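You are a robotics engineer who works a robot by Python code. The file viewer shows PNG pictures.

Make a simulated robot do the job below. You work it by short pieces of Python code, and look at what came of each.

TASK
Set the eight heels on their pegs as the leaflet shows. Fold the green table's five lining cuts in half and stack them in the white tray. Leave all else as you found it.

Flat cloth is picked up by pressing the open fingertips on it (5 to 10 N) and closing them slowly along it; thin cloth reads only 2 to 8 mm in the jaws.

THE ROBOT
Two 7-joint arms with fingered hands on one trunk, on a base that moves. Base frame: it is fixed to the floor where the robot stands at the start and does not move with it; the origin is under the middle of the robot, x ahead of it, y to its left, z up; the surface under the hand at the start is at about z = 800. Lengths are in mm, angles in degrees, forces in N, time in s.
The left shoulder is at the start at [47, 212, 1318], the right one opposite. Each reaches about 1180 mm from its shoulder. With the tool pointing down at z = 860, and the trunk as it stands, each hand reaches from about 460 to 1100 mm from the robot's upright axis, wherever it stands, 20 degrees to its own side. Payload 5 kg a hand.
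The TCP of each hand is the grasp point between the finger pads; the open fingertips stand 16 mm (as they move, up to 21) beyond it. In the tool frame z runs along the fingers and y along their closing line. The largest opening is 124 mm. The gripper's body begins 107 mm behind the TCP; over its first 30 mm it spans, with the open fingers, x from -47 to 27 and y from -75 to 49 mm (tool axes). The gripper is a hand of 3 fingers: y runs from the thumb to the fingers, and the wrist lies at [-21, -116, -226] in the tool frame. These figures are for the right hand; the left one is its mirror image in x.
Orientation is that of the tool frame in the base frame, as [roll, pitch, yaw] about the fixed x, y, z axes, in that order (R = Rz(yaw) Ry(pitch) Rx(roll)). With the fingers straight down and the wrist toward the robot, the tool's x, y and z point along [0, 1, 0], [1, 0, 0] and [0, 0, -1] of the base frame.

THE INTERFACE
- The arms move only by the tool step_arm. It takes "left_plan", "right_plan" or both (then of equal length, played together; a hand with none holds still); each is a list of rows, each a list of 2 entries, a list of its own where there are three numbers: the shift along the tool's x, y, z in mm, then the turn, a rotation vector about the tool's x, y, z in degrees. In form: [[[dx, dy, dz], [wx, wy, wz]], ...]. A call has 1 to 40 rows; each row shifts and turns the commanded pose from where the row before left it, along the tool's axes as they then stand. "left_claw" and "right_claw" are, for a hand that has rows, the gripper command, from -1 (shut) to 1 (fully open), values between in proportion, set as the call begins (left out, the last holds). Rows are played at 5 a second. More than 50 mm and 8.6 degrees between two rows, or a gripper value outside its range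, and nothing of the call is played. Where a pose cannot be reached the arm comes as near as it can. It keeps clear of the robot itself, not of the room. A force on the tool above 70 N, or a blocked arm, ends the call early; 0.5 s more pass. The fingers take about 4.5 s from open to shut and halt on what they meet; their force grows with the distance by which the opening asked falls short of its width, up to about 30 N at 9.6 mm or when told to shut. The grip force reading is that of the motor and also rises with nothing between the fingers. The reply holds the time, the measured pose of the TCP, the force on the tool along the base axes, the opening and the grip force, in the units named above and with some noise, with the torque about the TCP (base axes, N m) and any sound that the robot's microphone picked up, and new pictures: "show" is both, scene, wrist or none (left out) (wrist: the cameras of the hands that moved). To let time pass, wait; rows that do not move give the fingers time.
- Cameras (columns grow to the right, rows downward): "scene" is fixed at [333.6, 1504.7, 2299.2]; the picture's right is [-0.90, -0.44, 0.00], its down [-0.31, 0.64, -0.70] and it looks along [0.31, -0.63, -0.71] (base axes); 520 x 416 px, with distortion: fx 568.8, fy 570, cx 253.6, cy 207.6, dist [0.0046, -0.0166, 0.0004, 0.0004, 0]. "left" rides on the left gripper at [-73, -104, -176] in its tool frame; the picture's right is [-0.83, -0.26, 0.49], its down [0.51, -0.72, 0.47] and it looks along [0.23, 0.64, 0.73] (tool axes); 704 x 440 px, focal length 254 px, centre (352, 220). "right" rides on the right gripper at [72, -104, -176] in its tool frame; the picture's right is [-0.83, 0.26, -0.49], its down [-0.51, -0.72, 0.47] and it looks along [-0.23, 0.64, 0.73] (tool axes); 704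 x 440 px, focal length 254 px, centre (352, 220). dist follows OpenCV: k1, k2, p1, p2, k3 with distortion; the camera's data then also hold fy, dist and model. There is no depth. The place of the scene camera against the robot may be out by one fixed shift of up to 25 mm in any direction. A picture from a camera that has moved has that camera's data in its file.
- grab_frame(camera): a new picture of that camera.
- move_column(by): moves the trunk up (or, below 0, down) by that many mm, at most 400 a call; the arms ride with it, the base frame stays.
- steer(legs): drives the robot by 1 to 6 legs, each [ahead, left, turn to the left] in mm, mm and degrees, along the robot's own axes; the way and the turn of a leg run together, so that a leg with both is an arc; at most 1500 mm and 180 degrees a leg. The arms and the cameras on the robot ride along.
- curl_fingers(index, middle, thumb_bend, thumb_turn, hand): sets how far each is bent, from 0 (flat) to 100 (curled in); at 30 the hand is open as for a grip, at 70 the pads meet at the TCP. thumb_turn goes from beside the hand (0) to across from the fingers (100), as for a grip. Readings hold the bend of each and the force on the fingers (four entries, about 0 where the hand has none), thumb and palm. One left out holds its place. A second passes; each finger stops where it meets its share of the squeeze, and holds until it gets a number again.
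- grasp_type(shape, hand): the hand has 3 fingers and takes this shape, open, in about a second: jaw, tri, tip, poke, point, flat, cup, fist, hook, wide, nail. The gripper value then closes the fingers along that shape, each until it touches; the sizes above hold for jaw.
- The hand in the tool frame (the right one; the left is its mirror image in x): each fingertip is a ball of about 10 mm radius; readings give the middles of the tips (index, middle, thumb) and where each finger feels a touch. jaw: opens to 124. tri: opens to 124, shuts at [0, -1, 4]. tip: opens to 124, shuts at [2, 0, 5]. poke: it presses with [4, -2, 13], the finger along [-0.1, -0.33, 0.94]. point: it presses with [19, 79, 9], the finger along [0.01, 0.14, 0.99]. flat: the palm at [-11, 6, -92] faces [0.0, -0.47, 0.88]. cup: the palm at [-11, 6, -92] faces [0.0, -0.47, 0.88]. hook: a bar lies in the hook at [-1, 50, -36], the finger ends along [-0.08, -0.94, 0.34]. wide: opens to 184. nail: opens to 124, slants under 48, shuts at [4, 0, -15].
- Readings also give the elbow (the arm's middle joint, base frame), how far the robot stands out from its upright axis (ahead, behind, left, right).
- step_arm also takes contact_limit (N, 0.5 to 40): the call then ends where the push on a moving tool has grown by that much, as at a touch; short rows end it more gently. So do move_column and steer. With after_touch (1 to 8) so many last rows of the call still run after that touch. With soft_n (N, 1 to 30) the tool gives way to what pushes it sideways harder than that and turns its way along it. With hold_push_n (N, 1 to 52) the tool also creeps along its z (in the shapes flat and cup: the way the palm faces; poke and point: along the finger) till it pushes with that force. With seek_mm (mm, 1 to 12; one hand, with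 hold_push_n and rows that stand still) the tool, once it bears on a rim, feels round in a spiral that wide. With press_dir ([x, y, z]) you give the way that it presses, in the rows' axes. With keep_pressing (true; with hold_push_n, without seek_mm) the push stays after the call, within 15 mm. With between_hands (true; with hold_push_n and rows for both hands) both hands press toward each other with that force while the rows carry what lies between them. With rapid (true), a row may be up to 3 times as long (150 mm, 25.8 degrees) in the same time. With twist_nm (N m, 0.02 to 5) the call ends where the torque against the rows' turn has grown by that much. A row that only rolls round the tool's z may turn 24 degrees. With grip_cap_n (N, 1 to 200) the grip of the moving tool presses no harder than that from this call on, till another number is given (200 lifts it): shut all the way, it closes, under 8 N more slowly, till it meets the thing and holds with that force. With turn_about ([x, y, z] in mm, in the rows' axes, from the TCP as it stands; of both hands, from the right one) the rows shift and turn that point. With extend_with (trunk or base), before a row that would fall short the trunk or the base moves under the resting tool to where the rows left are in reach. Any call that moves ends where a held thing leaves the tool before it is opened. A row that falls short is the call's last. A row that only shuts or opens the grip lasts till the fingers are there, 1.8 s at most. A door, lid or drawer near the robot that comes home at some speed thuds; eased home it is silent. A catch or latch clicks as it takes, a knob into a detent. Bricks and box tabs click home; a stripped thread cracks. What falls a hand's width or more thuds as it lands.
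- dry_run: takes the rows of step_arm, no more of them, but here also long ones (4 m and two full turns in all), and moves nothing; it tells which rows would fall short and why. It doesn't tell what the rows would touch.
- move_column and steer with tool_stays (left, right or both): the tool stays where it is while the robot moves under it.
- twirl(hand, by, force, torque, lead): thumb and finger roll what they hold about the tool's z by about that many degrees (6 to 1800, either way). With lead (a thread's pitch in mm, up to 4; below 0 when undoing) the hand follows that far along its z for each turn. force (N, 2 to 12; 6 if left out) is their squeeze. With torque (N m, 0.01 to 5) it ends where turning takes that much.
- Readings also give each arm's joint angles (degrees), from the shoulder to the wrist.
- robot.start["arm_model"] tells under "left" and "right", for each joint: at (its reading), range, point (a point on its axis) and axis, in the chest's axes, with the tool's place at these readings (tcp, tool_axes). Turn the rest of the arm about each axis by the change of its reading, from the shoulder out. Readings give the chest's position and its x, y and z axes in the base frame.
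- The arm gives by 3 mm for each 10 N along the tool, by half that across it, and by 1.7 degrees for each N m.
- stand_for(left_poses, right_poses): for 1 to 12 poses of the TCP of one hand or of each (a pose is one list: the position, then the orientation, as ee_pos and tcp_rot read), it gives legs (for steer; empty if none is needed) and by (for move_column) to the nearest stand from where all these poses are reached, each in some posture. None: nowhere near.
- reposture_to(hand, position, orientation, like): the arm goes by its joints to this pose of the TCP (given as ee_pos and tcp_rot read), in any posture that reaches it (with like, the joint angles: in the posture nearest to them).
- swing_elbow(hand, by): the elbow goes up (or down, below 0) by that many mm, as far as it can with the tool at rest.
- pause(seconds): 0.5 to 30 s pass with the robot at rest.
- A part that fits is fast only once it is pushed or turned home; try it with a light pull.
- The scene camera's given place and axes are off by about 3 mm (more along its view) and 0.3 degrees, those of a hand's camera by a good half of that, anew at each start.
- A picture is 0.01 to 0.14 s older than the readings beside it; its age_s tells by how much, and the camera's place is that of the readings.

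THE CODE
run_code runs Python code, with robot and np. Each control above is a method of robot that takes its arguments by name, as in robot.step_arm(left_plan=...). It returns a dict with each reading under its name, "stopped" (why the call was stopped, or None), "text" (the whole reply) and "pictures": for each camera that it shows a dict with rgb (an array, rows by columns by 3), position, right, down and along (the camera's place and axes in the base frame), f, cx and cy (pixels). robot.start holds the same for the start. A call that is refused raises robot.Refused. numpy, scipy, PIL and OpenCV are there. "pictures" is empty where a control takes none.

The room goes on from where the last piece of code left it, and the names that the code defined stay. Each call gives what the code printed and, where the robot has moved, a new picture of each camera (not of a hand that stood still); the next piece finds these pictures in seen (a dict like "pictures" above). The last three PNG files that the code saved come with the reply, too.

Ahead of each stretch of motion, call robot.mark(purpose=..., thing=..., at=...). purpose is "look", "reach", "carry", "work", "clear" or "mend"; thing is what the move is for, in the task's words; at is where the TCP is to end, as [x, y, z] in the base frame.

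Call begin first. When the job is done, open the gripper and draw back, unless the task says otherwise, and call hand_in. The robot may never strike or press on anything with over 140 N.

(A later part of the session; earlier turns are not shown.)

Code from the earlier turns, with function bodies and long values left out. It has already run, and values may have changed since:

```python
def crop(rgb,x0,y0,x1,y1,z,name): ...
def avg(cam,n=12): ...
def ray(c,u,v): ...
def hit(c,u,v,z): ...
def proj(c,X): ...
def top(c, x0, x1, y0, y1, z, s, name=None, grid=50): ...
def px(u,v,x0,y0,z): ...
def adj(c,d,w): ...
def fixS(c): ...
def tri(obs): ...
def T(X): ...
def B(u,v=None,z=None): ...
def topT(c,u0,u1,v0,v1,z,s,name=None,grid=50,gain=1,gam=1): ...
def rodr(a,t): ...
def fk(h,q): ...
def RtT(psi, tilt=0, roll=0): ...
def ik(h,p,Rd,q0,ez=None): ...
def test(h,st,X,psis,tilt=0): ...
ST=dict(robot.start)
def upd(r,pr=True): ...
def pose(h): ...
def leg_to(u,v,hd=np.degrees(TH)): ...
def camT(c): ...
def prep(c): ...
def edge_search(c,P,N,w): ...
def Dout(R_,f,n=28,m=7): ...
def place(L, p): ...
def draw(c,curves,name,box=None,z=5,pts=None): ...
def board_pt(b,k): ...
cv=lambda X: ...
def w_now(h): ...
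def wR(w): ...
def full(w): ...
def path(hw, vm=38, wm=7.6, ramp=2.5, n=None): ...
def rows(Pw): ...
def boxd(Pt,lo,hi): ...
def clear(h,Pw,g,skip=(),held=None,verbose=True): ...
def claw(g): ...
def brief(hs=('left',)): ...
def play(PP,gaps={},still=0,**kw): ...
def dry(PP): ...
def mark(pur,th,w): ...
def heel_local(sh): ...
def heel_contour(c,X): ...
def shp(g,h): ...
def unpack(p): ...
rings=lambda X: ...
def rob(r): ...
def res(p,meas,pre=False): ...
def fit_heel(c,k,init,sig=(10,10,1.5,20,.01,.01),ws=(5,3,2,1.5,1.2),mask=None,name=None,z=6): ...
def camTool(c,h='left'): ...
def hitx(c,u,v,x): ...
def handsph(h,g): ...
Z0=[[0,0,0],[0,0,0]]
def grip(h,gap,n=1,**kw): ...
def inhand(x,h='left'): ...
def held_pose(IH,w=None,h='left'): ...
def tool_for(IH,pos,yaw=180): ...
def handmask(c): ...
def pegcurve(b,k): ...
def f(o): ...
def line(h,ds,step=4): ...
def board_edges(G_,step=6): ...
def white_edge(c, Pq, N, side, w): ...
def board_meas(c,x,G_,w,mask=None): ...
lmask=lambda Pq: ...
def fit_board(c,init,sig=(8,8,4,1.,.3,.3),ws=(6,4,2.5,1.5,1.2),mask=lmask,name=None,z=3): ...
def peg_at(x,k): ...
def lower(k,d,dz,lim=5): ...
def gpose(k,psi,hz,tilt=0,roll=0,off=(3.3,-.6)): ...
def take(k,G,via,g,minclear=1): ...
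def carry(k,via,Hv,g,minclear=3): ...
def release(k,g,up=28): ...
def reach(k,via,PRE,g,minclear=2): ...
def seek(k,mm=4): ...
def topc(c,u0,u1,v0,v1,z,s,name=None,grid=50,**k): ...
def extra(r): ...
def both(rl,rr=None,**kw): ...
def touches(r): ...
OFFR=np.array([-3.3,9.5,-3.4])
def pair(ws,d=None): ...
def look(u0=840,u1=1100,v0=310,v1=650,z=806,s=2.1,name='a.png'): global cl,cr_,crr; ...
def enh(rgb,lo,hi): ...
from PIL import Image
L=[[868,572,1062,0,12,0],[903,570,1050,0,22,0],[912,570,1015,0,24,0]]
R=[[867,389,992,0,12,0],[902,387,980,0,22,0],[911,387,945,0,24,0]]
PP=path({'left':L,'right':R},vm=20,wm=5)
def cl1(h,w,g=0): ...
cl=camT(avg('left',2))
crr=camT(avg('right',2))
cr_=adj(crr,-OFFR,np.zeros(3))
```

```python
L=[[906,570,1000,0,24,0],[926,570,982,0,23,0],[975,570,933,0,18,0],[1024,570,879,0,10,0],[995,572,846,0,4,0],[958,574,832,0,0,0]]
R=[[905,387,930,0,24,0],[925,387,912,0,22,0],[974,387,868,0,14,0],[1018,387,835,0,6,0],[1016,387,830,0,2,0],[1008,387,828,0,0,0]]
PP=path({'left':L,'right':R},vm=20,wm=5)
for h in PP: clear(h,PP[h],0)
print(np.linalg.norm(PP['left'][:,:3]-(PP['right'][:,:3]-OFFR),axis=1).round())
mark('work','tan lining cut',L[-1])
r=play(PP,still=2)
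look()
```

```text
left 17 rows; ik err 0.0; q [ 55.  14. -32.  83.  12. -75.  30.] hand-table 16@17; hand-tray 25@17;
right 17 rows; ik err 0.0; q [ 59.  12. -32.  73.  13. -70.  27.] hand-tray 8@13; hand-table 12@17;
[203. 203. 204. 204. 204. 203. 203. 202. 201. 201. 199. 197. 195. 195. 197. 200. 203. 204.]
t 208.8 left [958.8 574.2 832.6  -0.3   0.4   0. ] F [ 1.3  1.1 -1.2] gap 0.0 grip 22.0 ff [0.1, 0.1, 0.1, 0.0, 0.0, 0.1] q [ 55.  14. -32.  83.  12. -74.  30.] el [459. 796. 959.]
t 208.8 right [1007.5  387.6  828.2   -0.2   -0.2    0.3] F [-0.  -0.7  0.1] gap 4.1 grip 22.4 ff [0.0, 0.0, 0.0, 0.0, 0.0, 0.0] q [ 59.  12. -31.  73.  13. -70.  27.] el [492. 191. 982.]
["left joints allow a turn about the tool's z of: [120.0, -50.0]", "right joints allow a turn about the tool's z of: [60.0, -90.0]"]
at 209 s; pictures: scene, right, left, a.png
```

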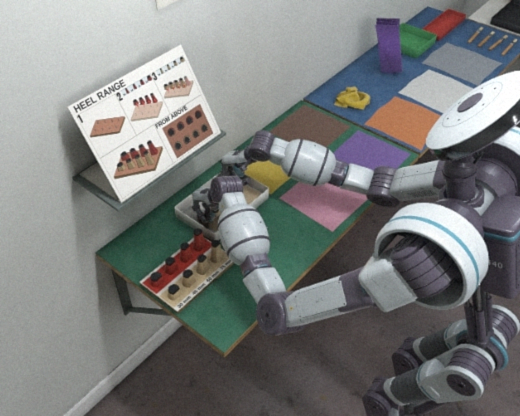

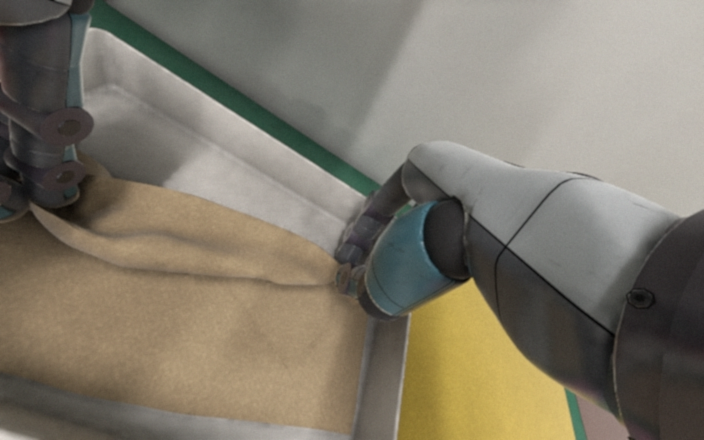

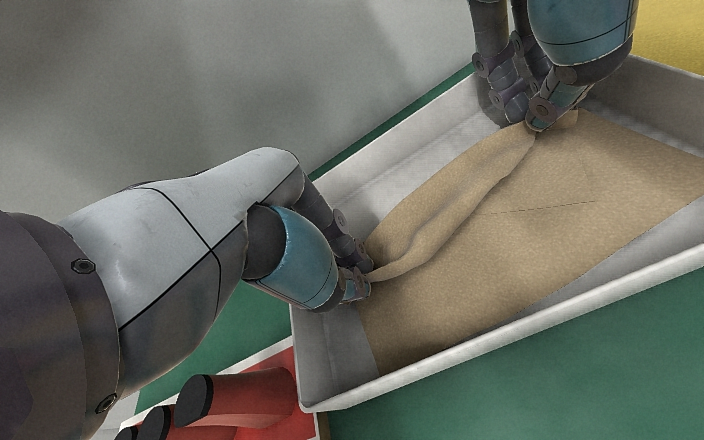

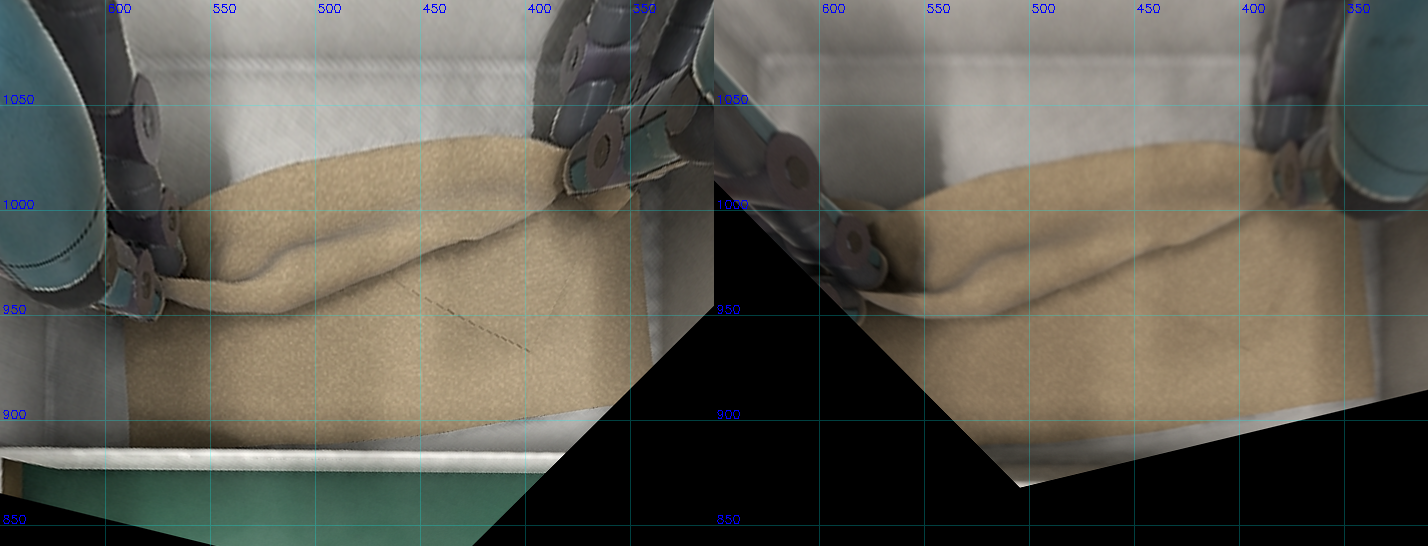

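```python
cl=camT(avg('left',10));crr=camT(avg('right',10));cr_=adj(crr,-OFFR,np.zeros(3))
import cv2
def loc(im,sg=12,k=5):
    g=im.astype(np.float32).mean(2);g=cv2.GaussianBlur(g,(0,0),1.0);b=cv2.GaussianBlur(g,(0,0),sg)
    return np.repeat(np.clip(128+k*(g-b),0,255).astype(np.uint8)[...,None],3,2)
A=topc(cl,870,1060,320,620,806,4);Bq=topc(cr_,870,1060,320,620,806,4)
Image.fromarray(np.vstack([enh(A,50,200),enh(Bq,50,200)])).save('a.png')
crop(enh(cl['rgb'],40,210),340,90,704,400,4,'b.png')
```

```text
at 209 s; pictures: a.png, b.png
```

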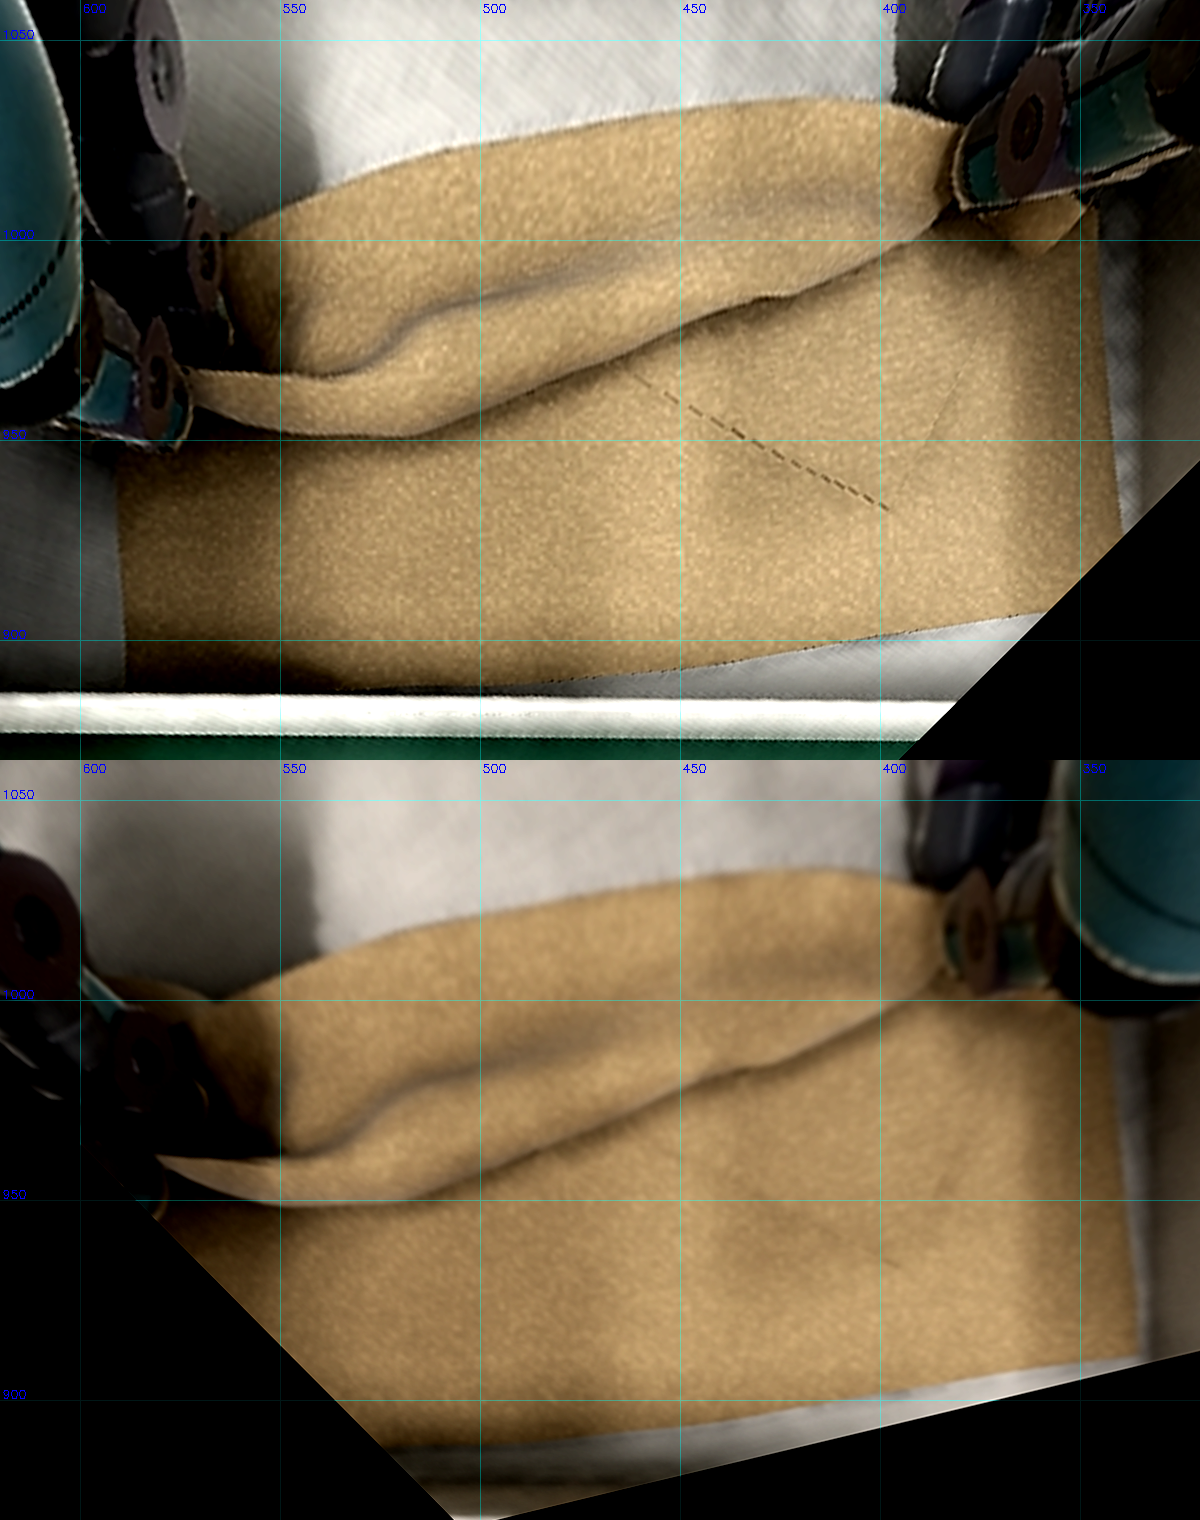

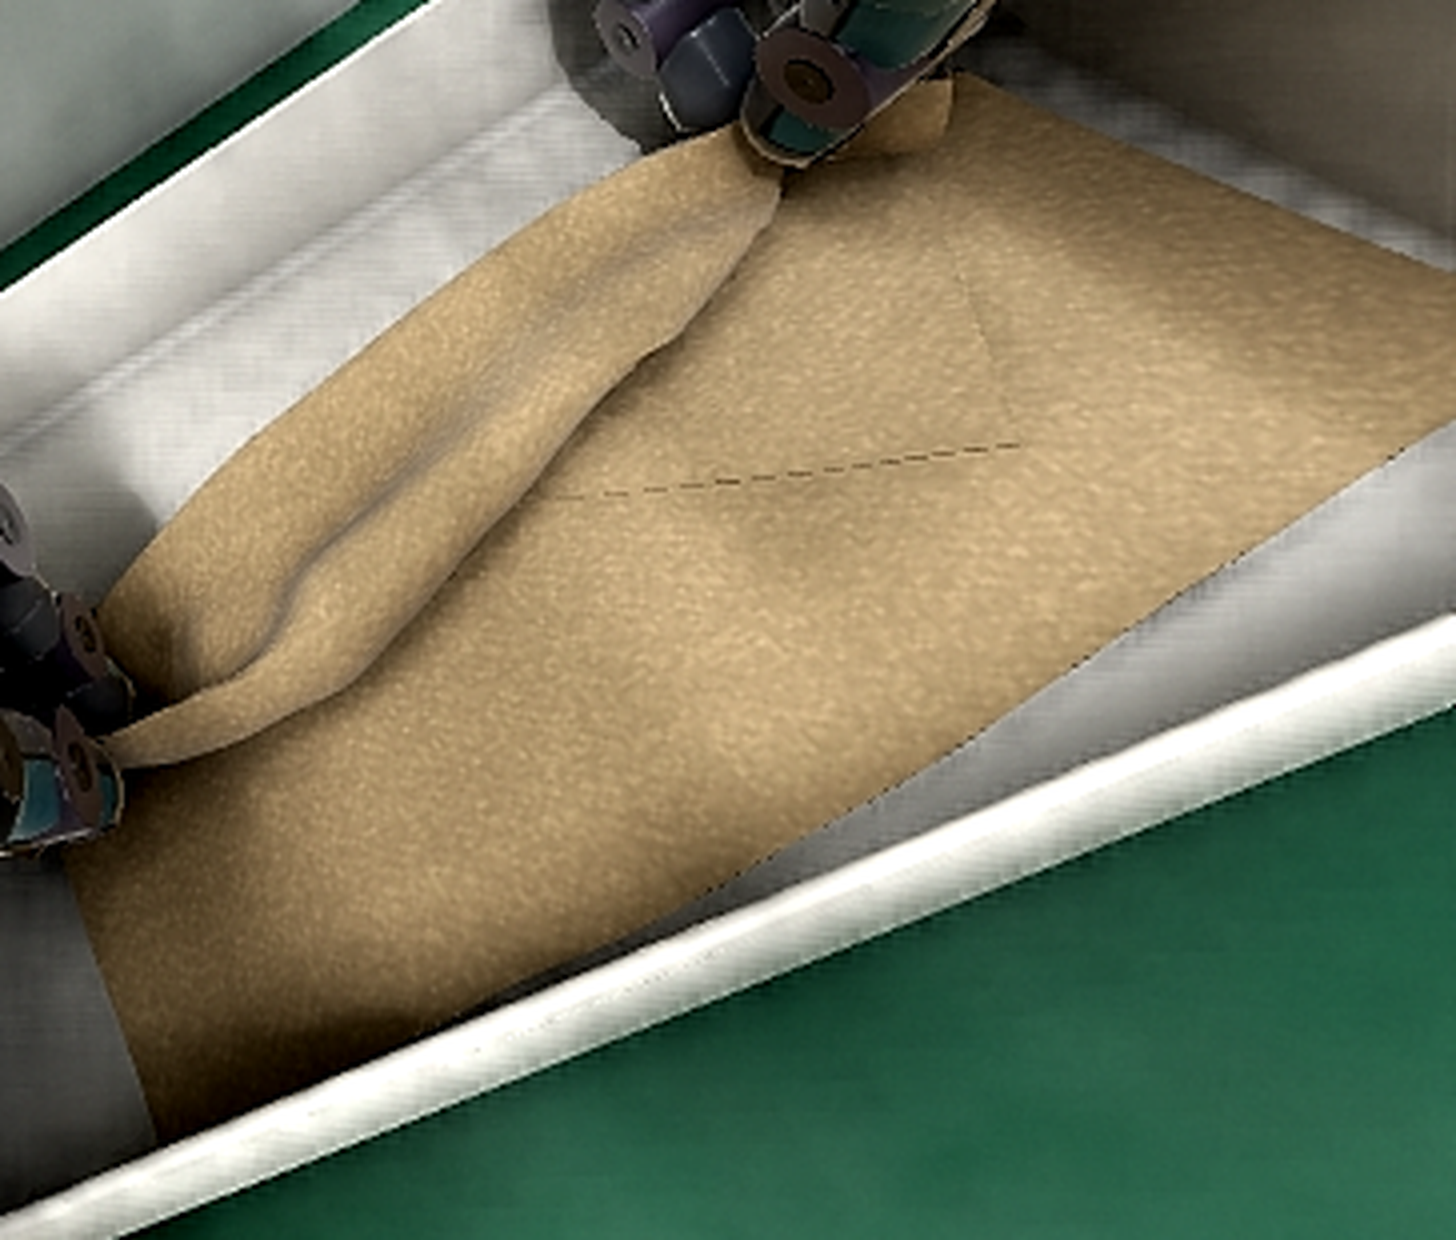

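```python
L=[[940,574,905,0,0,0],[872,574,1000,0,0,0],[838,574,1040,0,0,0],[828,574,1000,0,0,0],[790,574,950,0,0,0],[722,574,878,0,0,0],[672,574,838,0,0,0],[640,574,828,0,0,0]]
R=[[985,389,890,0,0,0],[892,391,950,0,0,0],[838,391,972,0,0,0],[828,391,930,0,0,0],[790,391,882,0,0,0],[738,390,838,0,0,0],[715,389,827,0,0,0],[700,389,824,0,0,0]]
PP=path({'left':L,'right':R},vm=26)
for h in PP: clear(h,PP[h],0)
print(np.linalg.norm(PP['left'][:,:3]-(PP['right'][:,:3]-OFFR),axis=1).round())
r=dry(PP)
```

```text
left 24 rows; ik err 0.0; q [ 26.  27. -35. 129.   2. -89.  43.] hand-table 12@24; hand-tray 25@0;
right 24 rows; ik err 0.0; q [ 30.  25. -33. 122.   5. -87.  40.] hand-table 8@24; hand-tray 12@0;
[203. 203. 202. 202. 201. 200. 199. 199. 199. 200. 201. 203. 204. 204. 204. 203. 202. 200. 199. 198. 198. 199. 201. 204. 205.]
every row is in reach
left fingertips at the last pose, as now bent (base frame): [[764.0, 386.0, 824.0], [770.0, 410.0, 824.0], [752.0, 399.0, 824.0]]
right fingertips at the last pose, as now bent (base frame): [[788.0, 207.0, 820.0], [770.0, 186.0, 819.0], [771.0, 206.0, 823.0]]
at 209 s; pictures: scene
```

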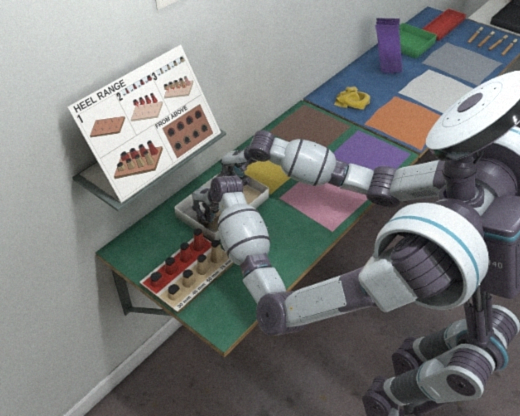

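```python
mark('mend','tan lining cut',L[-1])
r=play(PP,still=1)
look(560,900,310,650,802,2.1)
```

```text
t 214.0 left [639.7 573.6 829.1   0.3  -0.1  -0.1] F [ 1.3  0.9 -1.6] gap 0.0 grip 22.1 ff [0.0, 0.0, 0.0, 0.0, 0.0, 0.0] q [ 26.  27. -35. 129.   2. -90.  43.] el [241. 894. 890.]
t 214.0 right [700.4 388.6 822.9  -0.2   0.1   0. ] F [-0.4 -0.1  0.1] gap 4.1 grip 21.9 ff [0.0, 0.0, 0.1, 0.0, 0.0, 0.0] q [ 30.  26. -33. 122.   5. -87.  41.] el [280.  85. 895.]
["left joints allow a turn about the tool's z of: [260.0, -50.0]", "right joints allow a turn about the tool's z of: [60.0, -250.0]"]
at 216 s; pictures: scene, right, left, a.png
```

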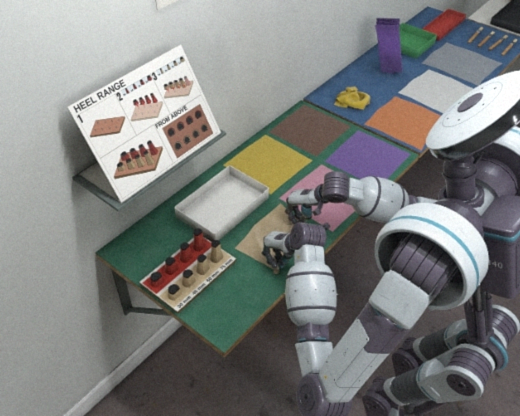

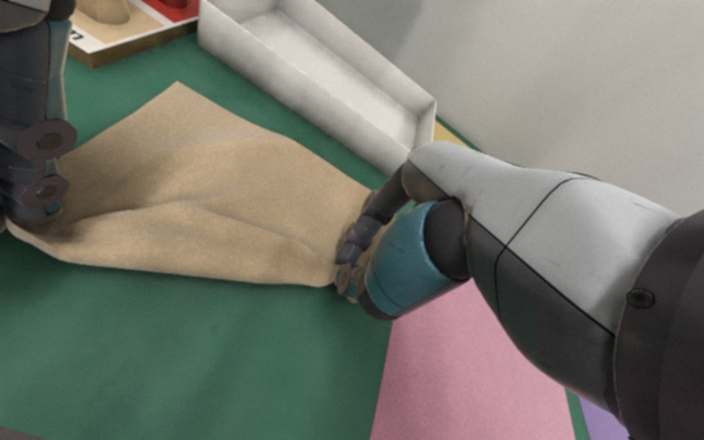

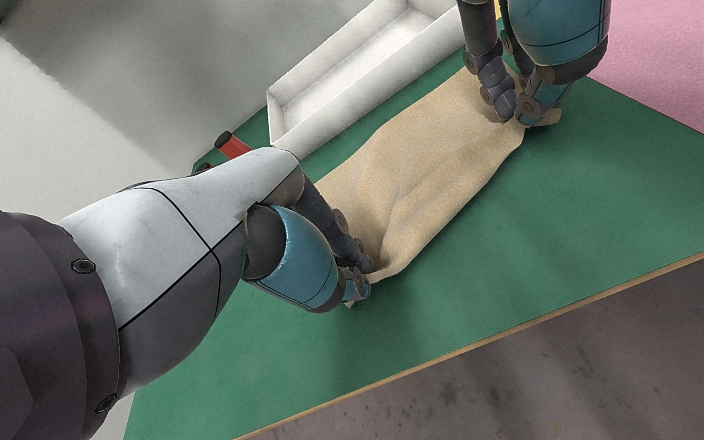

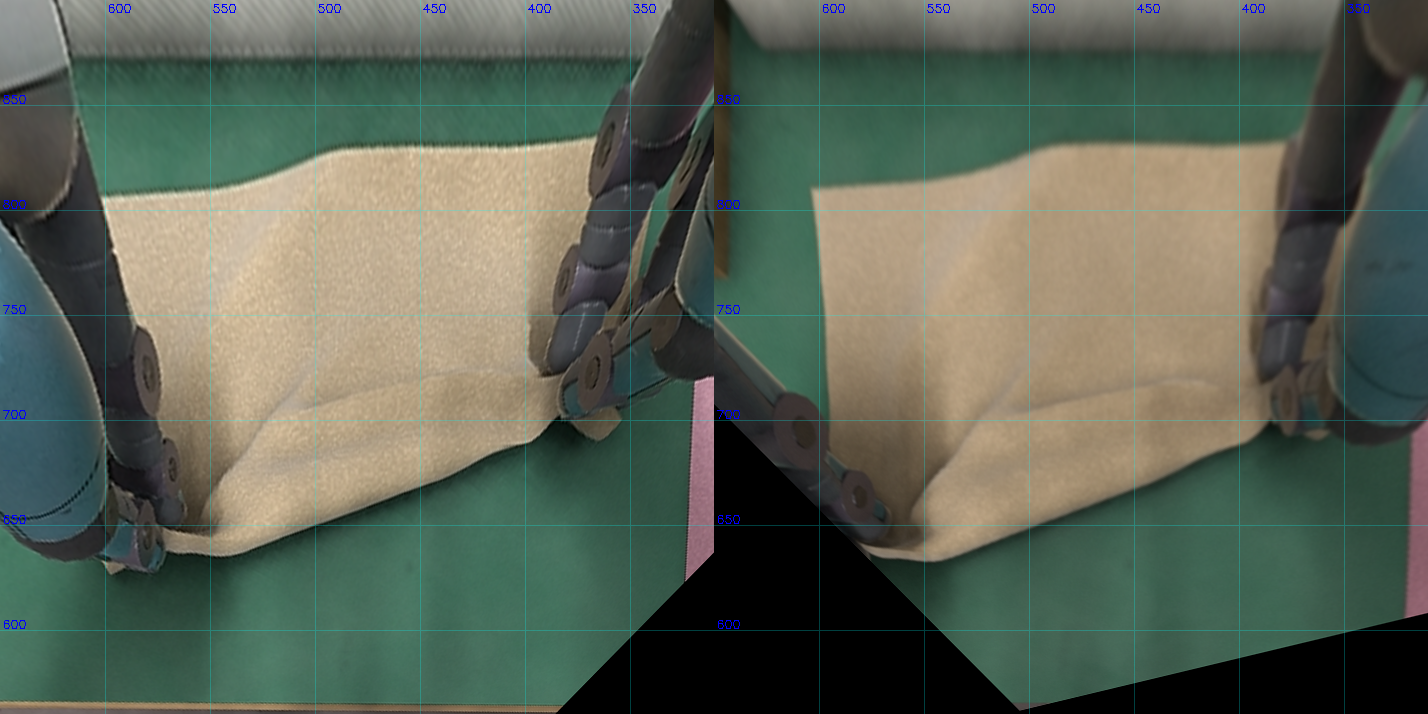

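```python
def relmove(hw,gaps,pre=3,vm=30,wm=7,still=0,**kw):
    PP=path(hw,vm=vm,wm=wm)
    for h in PP: clear(h,PP[h],gaps.get(h,44))
    PP={h:np.vstack([P[:1]]*pre+[P]) for h,P in PP.items()}
    return play(PP,gaps=gaps,still=still,**kw)
L=[[640,574,856,0,0,0],[705,574,868,0,0,0],[768,574,838,0,0,0]]
R=[[700,389,852,0,0,0],[745,389,864,0,0,0],[786,390,835,0,0,0]]
mark('mend','tan lining cut',L[-1])
r=relmove({'left':L,'right':R},{'left':44,'right':44},pre=4,vm=24,still=1)
look(600,900,310,650,802,2.1)
```

```text
left 10 rows; ik err 0.0; q [ 38.  22. -33. 114.   8. -86.  38.] hand-table 13@0;
right 10 rows; ik err 0.0; q [ 39.  22. -32. 111.   9. -85.  37.] hand-table 7@0; hand-tray 26@10;
t 220.7 left [768.4 573.7 837.8  -0.2  -0.2  -0.1] F [ 1.5  1.3 -1.8] gap 44.1 grip 0.1 ff [0.0, 0.0, 0.0, 0.1, 0.1, 0.0] q [ 38.  22. -33. 113.   8. -86.  37.] el [336. 859. 904.]
t 220.7 right [786.1 390.6 835.    0.4   0.    0. ] F [ 0.1 -0.6 -0.3] gap 42.9 grip 0.1 ff [0.1, 0.1, 0.0, 0.0, 0.1, 0.0] q [ 39.  22. -32. 111.   9. -85.  37.] el [345. 109. 909.]
["left joints allow a turn about the tool's z of: [230.0, -40.0]", "right joints allow a turn about the tool's z of: [50.0, -230.0]"]
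at 221 s; pictures: scene, right, left, a.png
```

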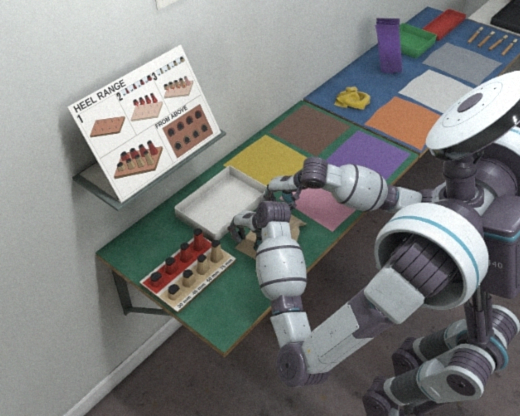

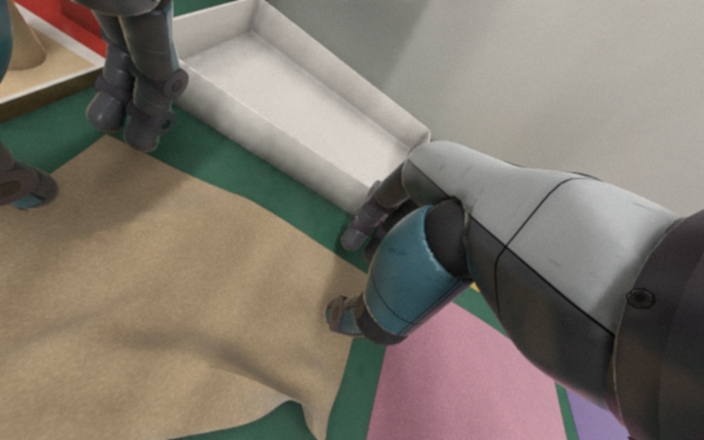

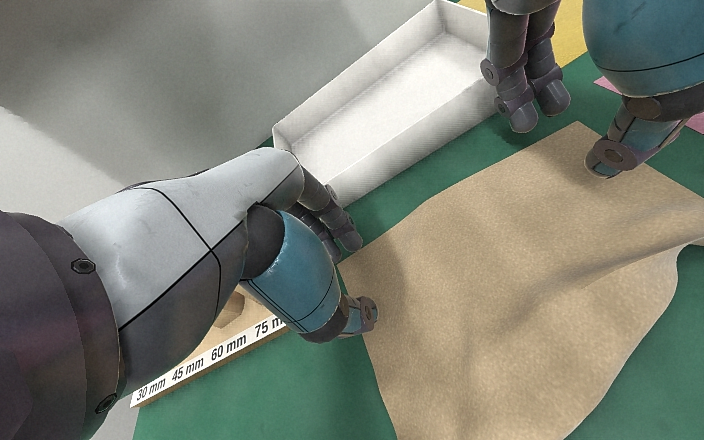

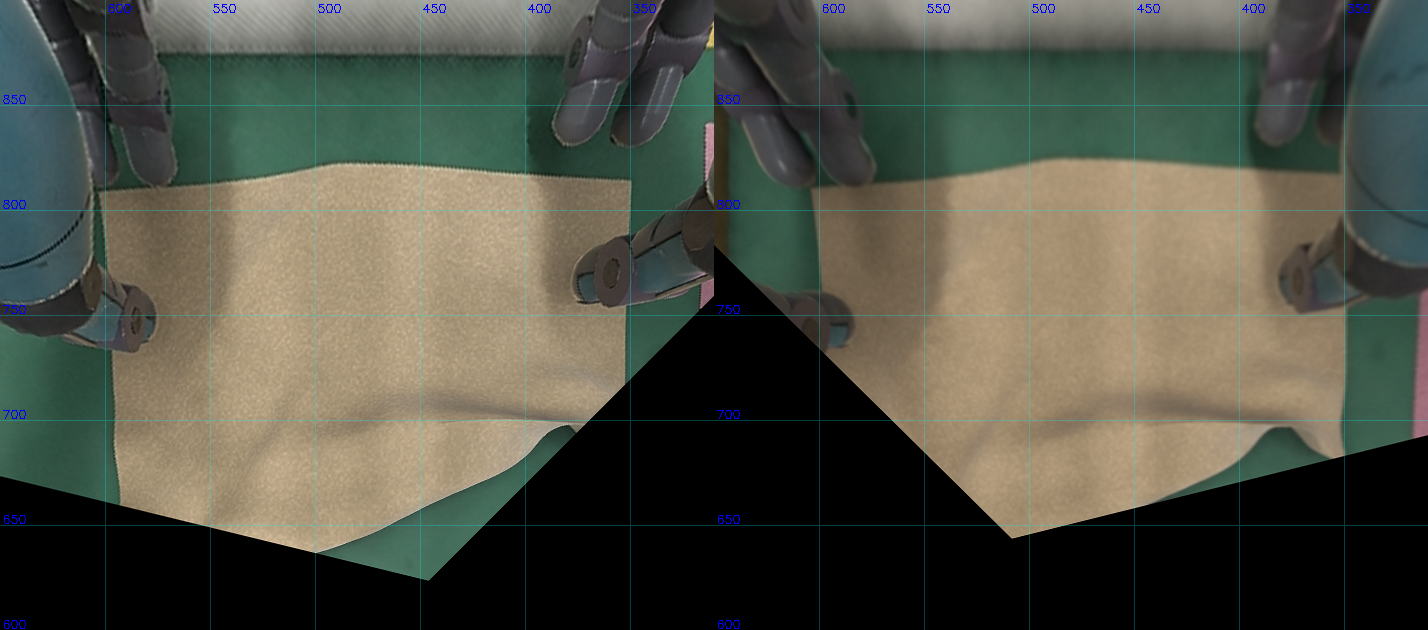

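```python
def tips(h):
    p,Rm=pose(h);return [np.round(Rm.T@(T(np.array(t,float))-p),1).tolist() for t in ST[h+'_fingertips']]
def info():
    for h in('left','right'): print(h,'tips',tips(h),'torque',np.round(T(np.array(ST[h+'_torque'],float)),2),'bend',ST[h+'_bend'])
def pinch(L,R,push=8,n1=4,n2=10,vm=20):
    PP=path({'left':[L],'right':[R]},vm=vm);play(PP)
    both([Z0]*n1,hold_push_n=push);info()
    both([Z0]*n2,left_claw=-1,right_claw=-1,hold_push_n=push,grip_cap_n=22);info()
mark('mend','tan lining cut',[768,573,816])
pinch([768,573,820,0,0,0],[770,390,816.6,0,0,0])
look(600,900,310,650,802,2.1)
```

```text
t 222.0 left [768.2 573.1 820.   -0.2   0.2   0.2] F [ 1.3  0.7 -1.4] gap 44.1 grip 0.0 ff [0.0, 0.0, 0.1, 0.1, 0.1, 0.0] q [ 37.  22. -33. 112.   7. -84.  38.] el [328. 858. 900.]
t 222.0 right [769.9 389.6 817.6  -0.1   0.1   0. ] F [ 0.2 -0.3 -0.5] gap 42.9 grip 0.1 ff [0.1, 0.0, 0.1, 0.1, 0.0, 0.1] q [ 36.  23. -33. 112.   7. -84.  38.] el [326. 105. 902.]
["left joints allow a turn about the tool's z of: [230.0, -40.0]", "right joints allow a turn about the tool's z of: [40.0, -230.0]"]
t 223.1 left [768.  572.8 816.   -0.2   0.2   0.1] F [ 1.3  1.7 11.5] gap 44.7 grip 0.0 ff [0.0, 0.0, 0.0, 0.0, 0.1, 0.1] q [ 36.  22. -33. 112.   7. -84.  38.] el [326. 858. 900.]
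t 223.1 right [768.9 389.4 812.6  -0.1  -0.2   0. ] F [ 0.1  0.1 10.2] gap 43.5 grip 0.1 ff [0.0, 0.1, 0.0, 0.0, 0.8, 0.1] q [ 36.  23. -33. 112.   8. -83.  38.] el [325. 106. 902.]
left tips [[-547.4, -784.6, 806.9], [-542.0, -761.6, 807.4], [-608.9, -760.3, 809.2]] torque [-0.26  0.34 -0.1 ] bend [56.0, 56.0, 55.0, 100.0]
right tips [[-356.8, -764.9, 809.9], [-364.2, -789.3, 810.5], [-421.9, -757.1, 811.7]] torque [ 0.01  0.26 -0.01] bend [56.0, 56.0, 56.0, 100.0]
t 228.1 left [767.9 572.2 813.1  -0.3   0.5   0. ] F [ 0.2 -0.   7.1] gap 5.5 grip 22.5 ff [0.0, 0.1, 0.0, 0.0, 0.0, 0.1] q [ 36.  22. -33. 112.   6. -83.  38.] el [324. 858. 899.]
t 228.1 right [769.9 389.  810.9  -0.1   0.4   0.1] F [ 0.4 -1.1  8.9] gap 3.5 grip 21.5 ff [1.4, 0.1, 0.1, 0.0, 0.0, 0.0] q [ 36.  23. -33. 112.   7. -82.  38.] el [323. 106. 901.]
left tips [[-570.5, -781.8, 804.3], [-576.5, -756.9, 804.9], [-581.0, -772.4, 807.5]] torque [-0.31  0.   -0.15] bend [71.0, 73.0, 68.0, 100.0]
right tips [[-380.8, -767.9, 800.9], [-396.3, -788.7, 801.0], [-401.2, -769.7, 803.7]] torque [ 0.05 -0.06  0.03] bend [71.0, 72.0, 66.0, 100.0]
at 228 s; pictures: scene, right, left, a.png
```

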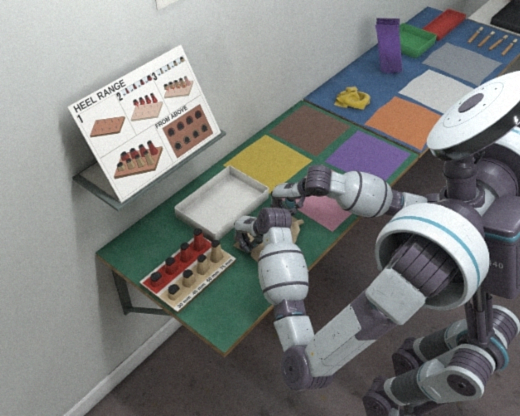

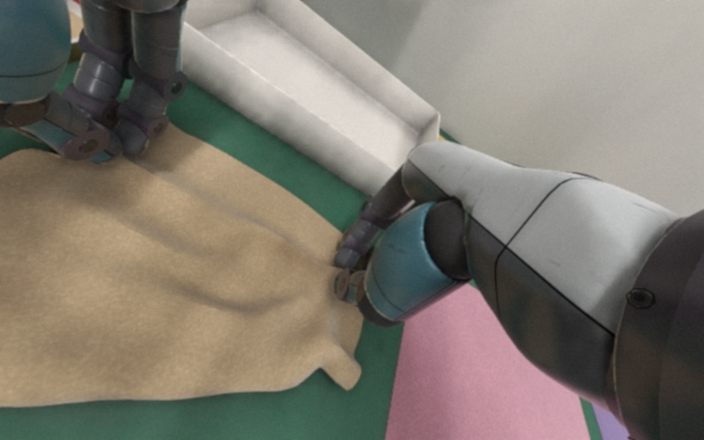

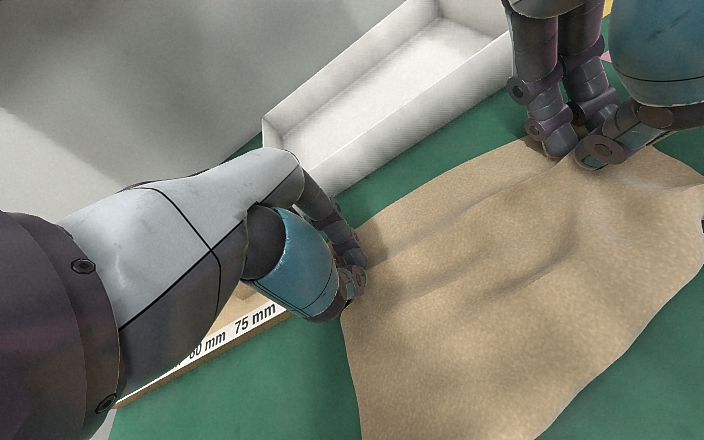

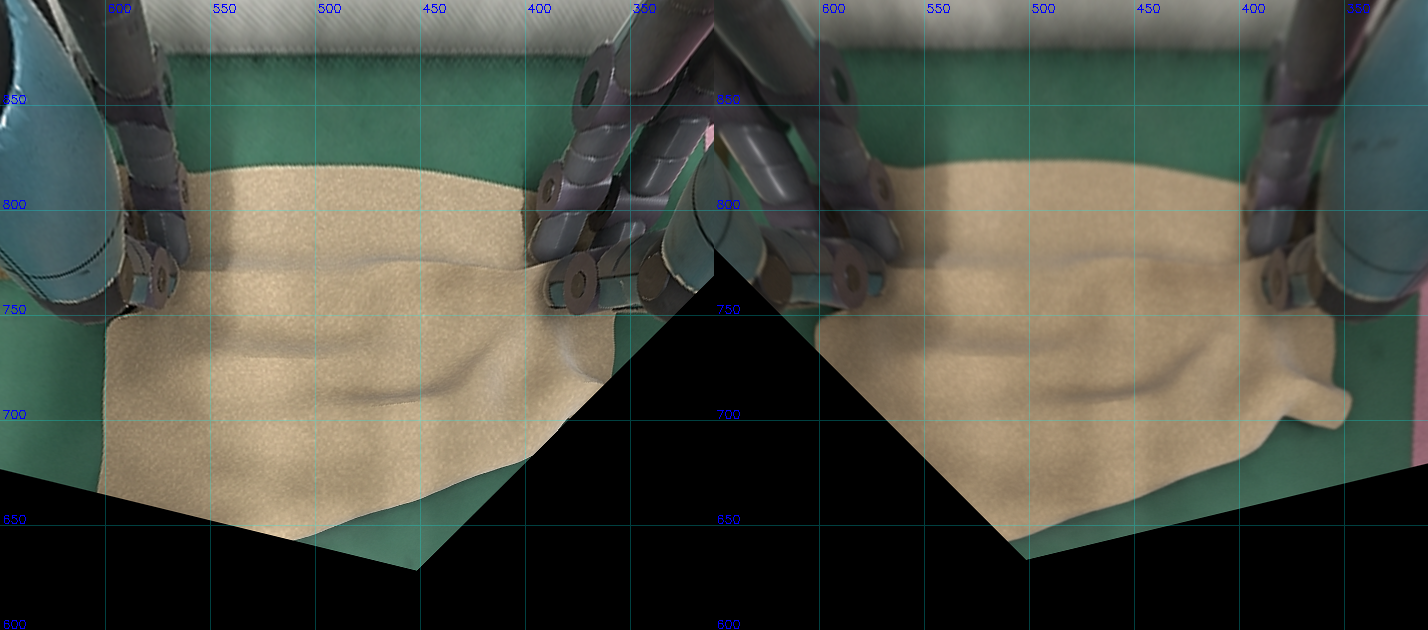

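```python
def info():
    for h in('left','right'):
        tq=T(np.array(ST[h+'_torque'],float));print(h,'tips',ST[h+'_fingertips'],'torque',np.round(tq,2))
info()
L=[[762,572,850,0,0,0],[700,573,950,0,0,0],[640,574,1030,0,0,0]]
D_RL=w_now('right')[:3]-w_now('left')[:3];D_RL[2]=-3.4;print(D_RL)
PP=path(pair(L),vm=28)
for h in PP: clear(h,PP[h],0)
r=dry(PP)
if 'every row is in reach' in r['text']:
    mark('mend','tan lining cut',L[-1])
    r=play(PP,still=3)
    cl=camT(avg('left',2));crr=camT(avg('right',2));cr_=adj(crr,-OFFR,np.zeros(3))
    Image.fromarray(np.vstack([cl['rgb'],crr['rgb']]).astype(np.uint8)).resize((1408,1760),Image.BICUBIC).save('b.png')
```

```text
left tips [[-8.1, 8.0, 2.0], [14.5, -4.2, 1.6], [-1.6, -4.6, -1.1]] torque [-0.31  0.   -0.15]
right tips [[9.4, 8.9, 4.0], [-14.6, -1.0, 3.7], [2.6, -10.5, 1.1]] torque [ 0.05 -0.06  0.03]
[   1.91484679 -183.17869243   -3.4       ]
left 12 rows; ik err 0.0; q [  54.   33.  -41.  140.   25. -113.   57.] hand-table -3@0;
right 12 rows; ik err 0.0; q [  51.   32.  -38.  140.   24. -113.   54.] hand-table -5@0;
every row is in reach
left fingertips at the last pose, as now bent (base frame): [[770.0, 386.0, 1024.0], [764.0, 411.0, 1024.0], [759.0, 395.0, 1027.0]]
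right fingertips at the last pose, as now bent (base frame): [[731.0, 227.0, 1018.0], [716.0, 206.0, 1020.0], [711.0, 225.0, 1022.0]]
STOPPED: stopped in row 4 (left hand): the held thing left the tool; the commanded pose is now the measured one
t 229.3 left [753.3 572.3 868.7   0.3  -0.2   0.4] F [ 1.4  1.1 -1.8] gap 0.0 grip 0.2 ff [0.1, 0.0, 0.0, 0.1, 0.1, 0.1] q [ 38.  22. -32. 118.   8. -91.  37.] el [339. 856. 904.]
t 229.3 right [754.3 389.6 865.4  -0.1  -0.3  -0.1] F [-0.2 -0.5 -0.2] gap 2.6 grip 21.2 ff [0.0, 0.1, 0.0, 0.0, 0.1, 0.0] q [ 38.  23. -31. 118.   9. -90.  37.] el [335. 106. 906.]
["left joints allow a turn about the tool's z of: [240.0, -40.0]", "right joints allow a turn about the tool's z of: [40.0, -240.0]", 'stopped in row 4 (left hand): the held thing left the tool; the commanded pose is now the measured one']
at 230 s; pictures: scene, right, left, b.png
```

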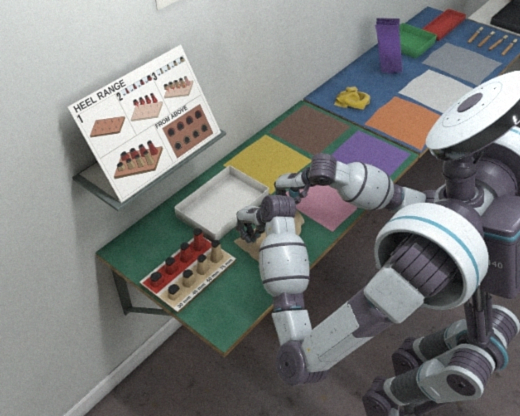

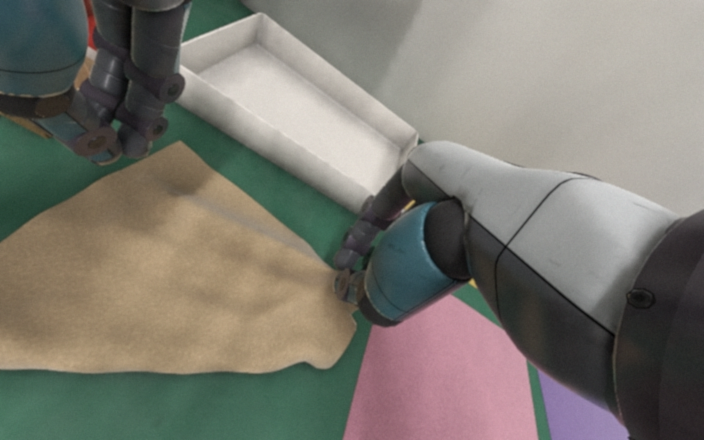

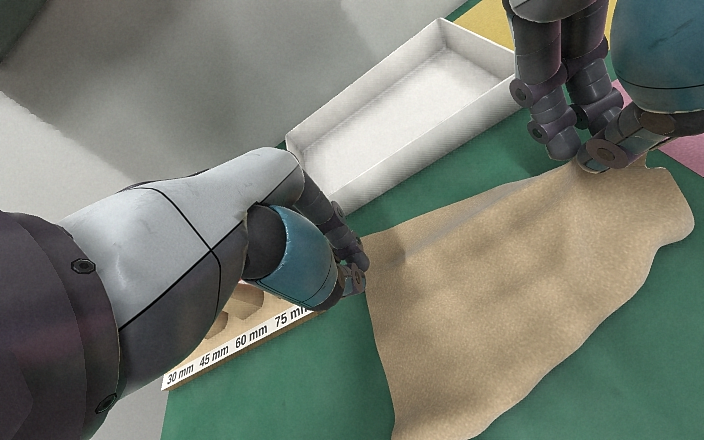

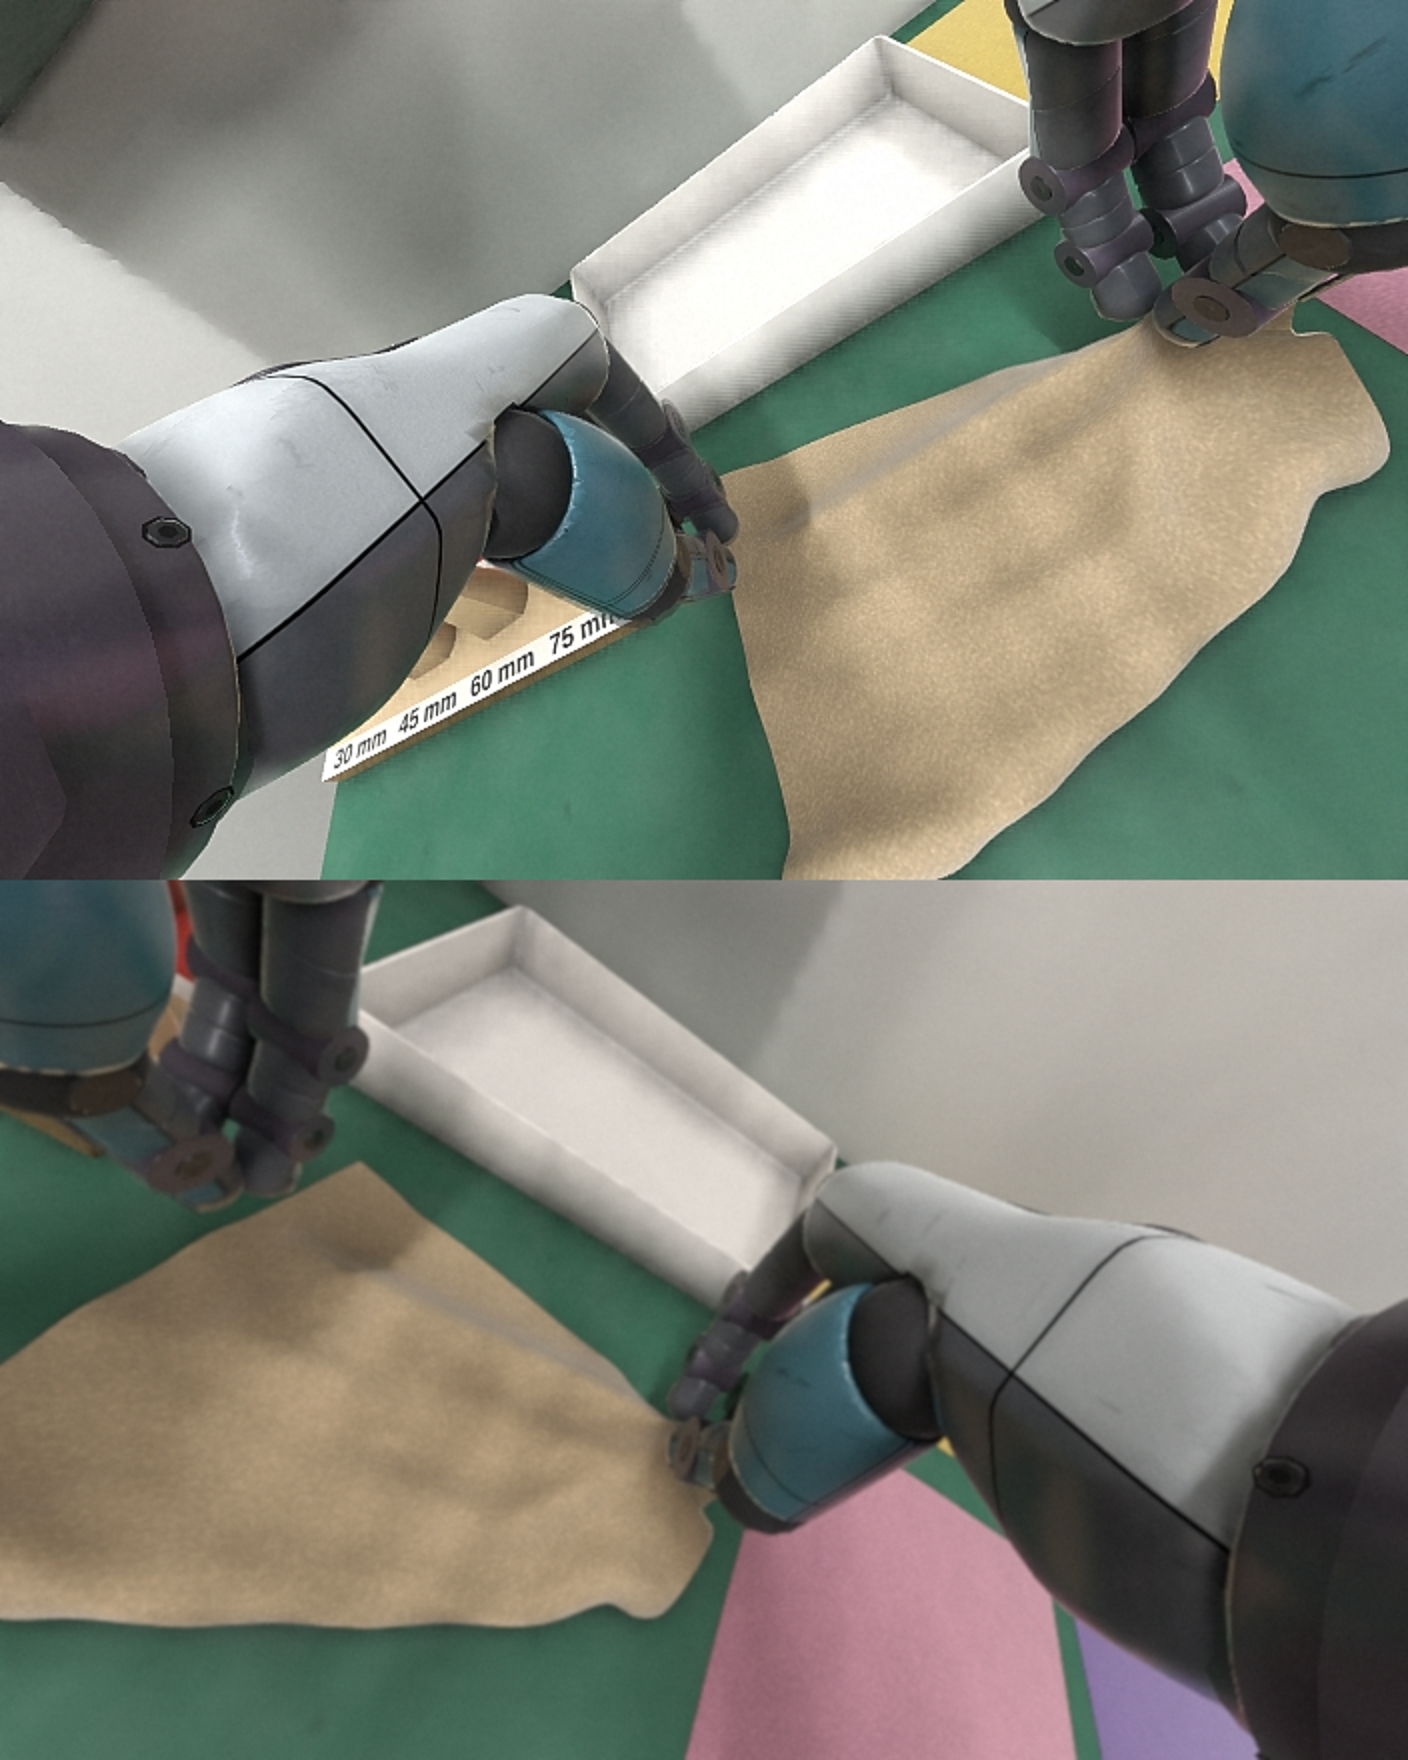

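```python
look(560,880,310,650,802,2.1)
info()
import re
print(ST['text'][:3000])
```

```text
left tips [[-7.7, 11.6, 4.4], [14.9, 3.9, 4.9], [-0.4, -9.9, 2.6]] torque [-0.21  0.09 -0.12]
right tips [[8.5, 9.4, 4.0], [-14.6, -1.0, 3.7], [2.6, -10.5, 1.1]] torque [ 0.09 -0.04  0.04]
t: 0.0
left_ee_pos: [450.7, 392.2, 1034.9]
left_tcp_rot: [-179.7, 0.4, 89.7]
left_contact_force: [0.0, 0.0, 0.0]
left_torque: [0.0, 0.0, 0.0]
left_finger_gap: 123.5
left_gripper_force: 0.1
left_shape: jaw
left_bend: [30.0, 30.0, 30.0, 97.0]
left_finger forces: [0.0, 0.0, 0.0, 0.0, 0.0, 0.0]
left_fingertips: [[-9.5, 71.4, 3.4], [15.4, 71.1, 5.1], [0.1, -72.1, 3.0]]
left_joint angles: [2.4, 52.4, 26.4, 143.4, 51.8, -89.4, 28.4]
left_elbow: [-1.0, 601.0, 1041.1]
right_ee_pos: [598.5, -18.1, 957.6]
right_tcp_rot: [-179.5, 0.0, 90.1]
right_contact_force: [0.0, 0.0, 0.0]
right_torque: [0.0, 0.0, 0.0]
right_finger_gap: 123.8
right_gripper_force: 0.1
right_shape: jaw
right_bend: [30.0, 30.0, 30.0, 97.0]
right_finger forces: [0.0, 0.0, 0.0, 0.0, 0.0, 0.0]
right_fingertips: [[8.7, 71.1, 4.5], [-16.0, 72.5, 4.8], [-0.3, -71.9, 2.4]]
right_joint angles: [44.3, 15.1, -36.2, 125.1, 5.7, -107.1, 40.1]
right_elbow: [274.0, -316.0, 909.1]
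trunk travel left (down, up): [-504.0, 59.0]
robot x, y, heading: [-1.2, 3.7, -0.1]
stands out: [700.0, 260.0, 700.0, 400.0]
chest position: [28.0, 0.2, 1324.8]
chest axes: [[0.9464, 0.0, -0.3229], [0.0, 1.0, 0.0], [0.3229, 0.0, 0.9464]]
at 233 s; pictures: a.png
```

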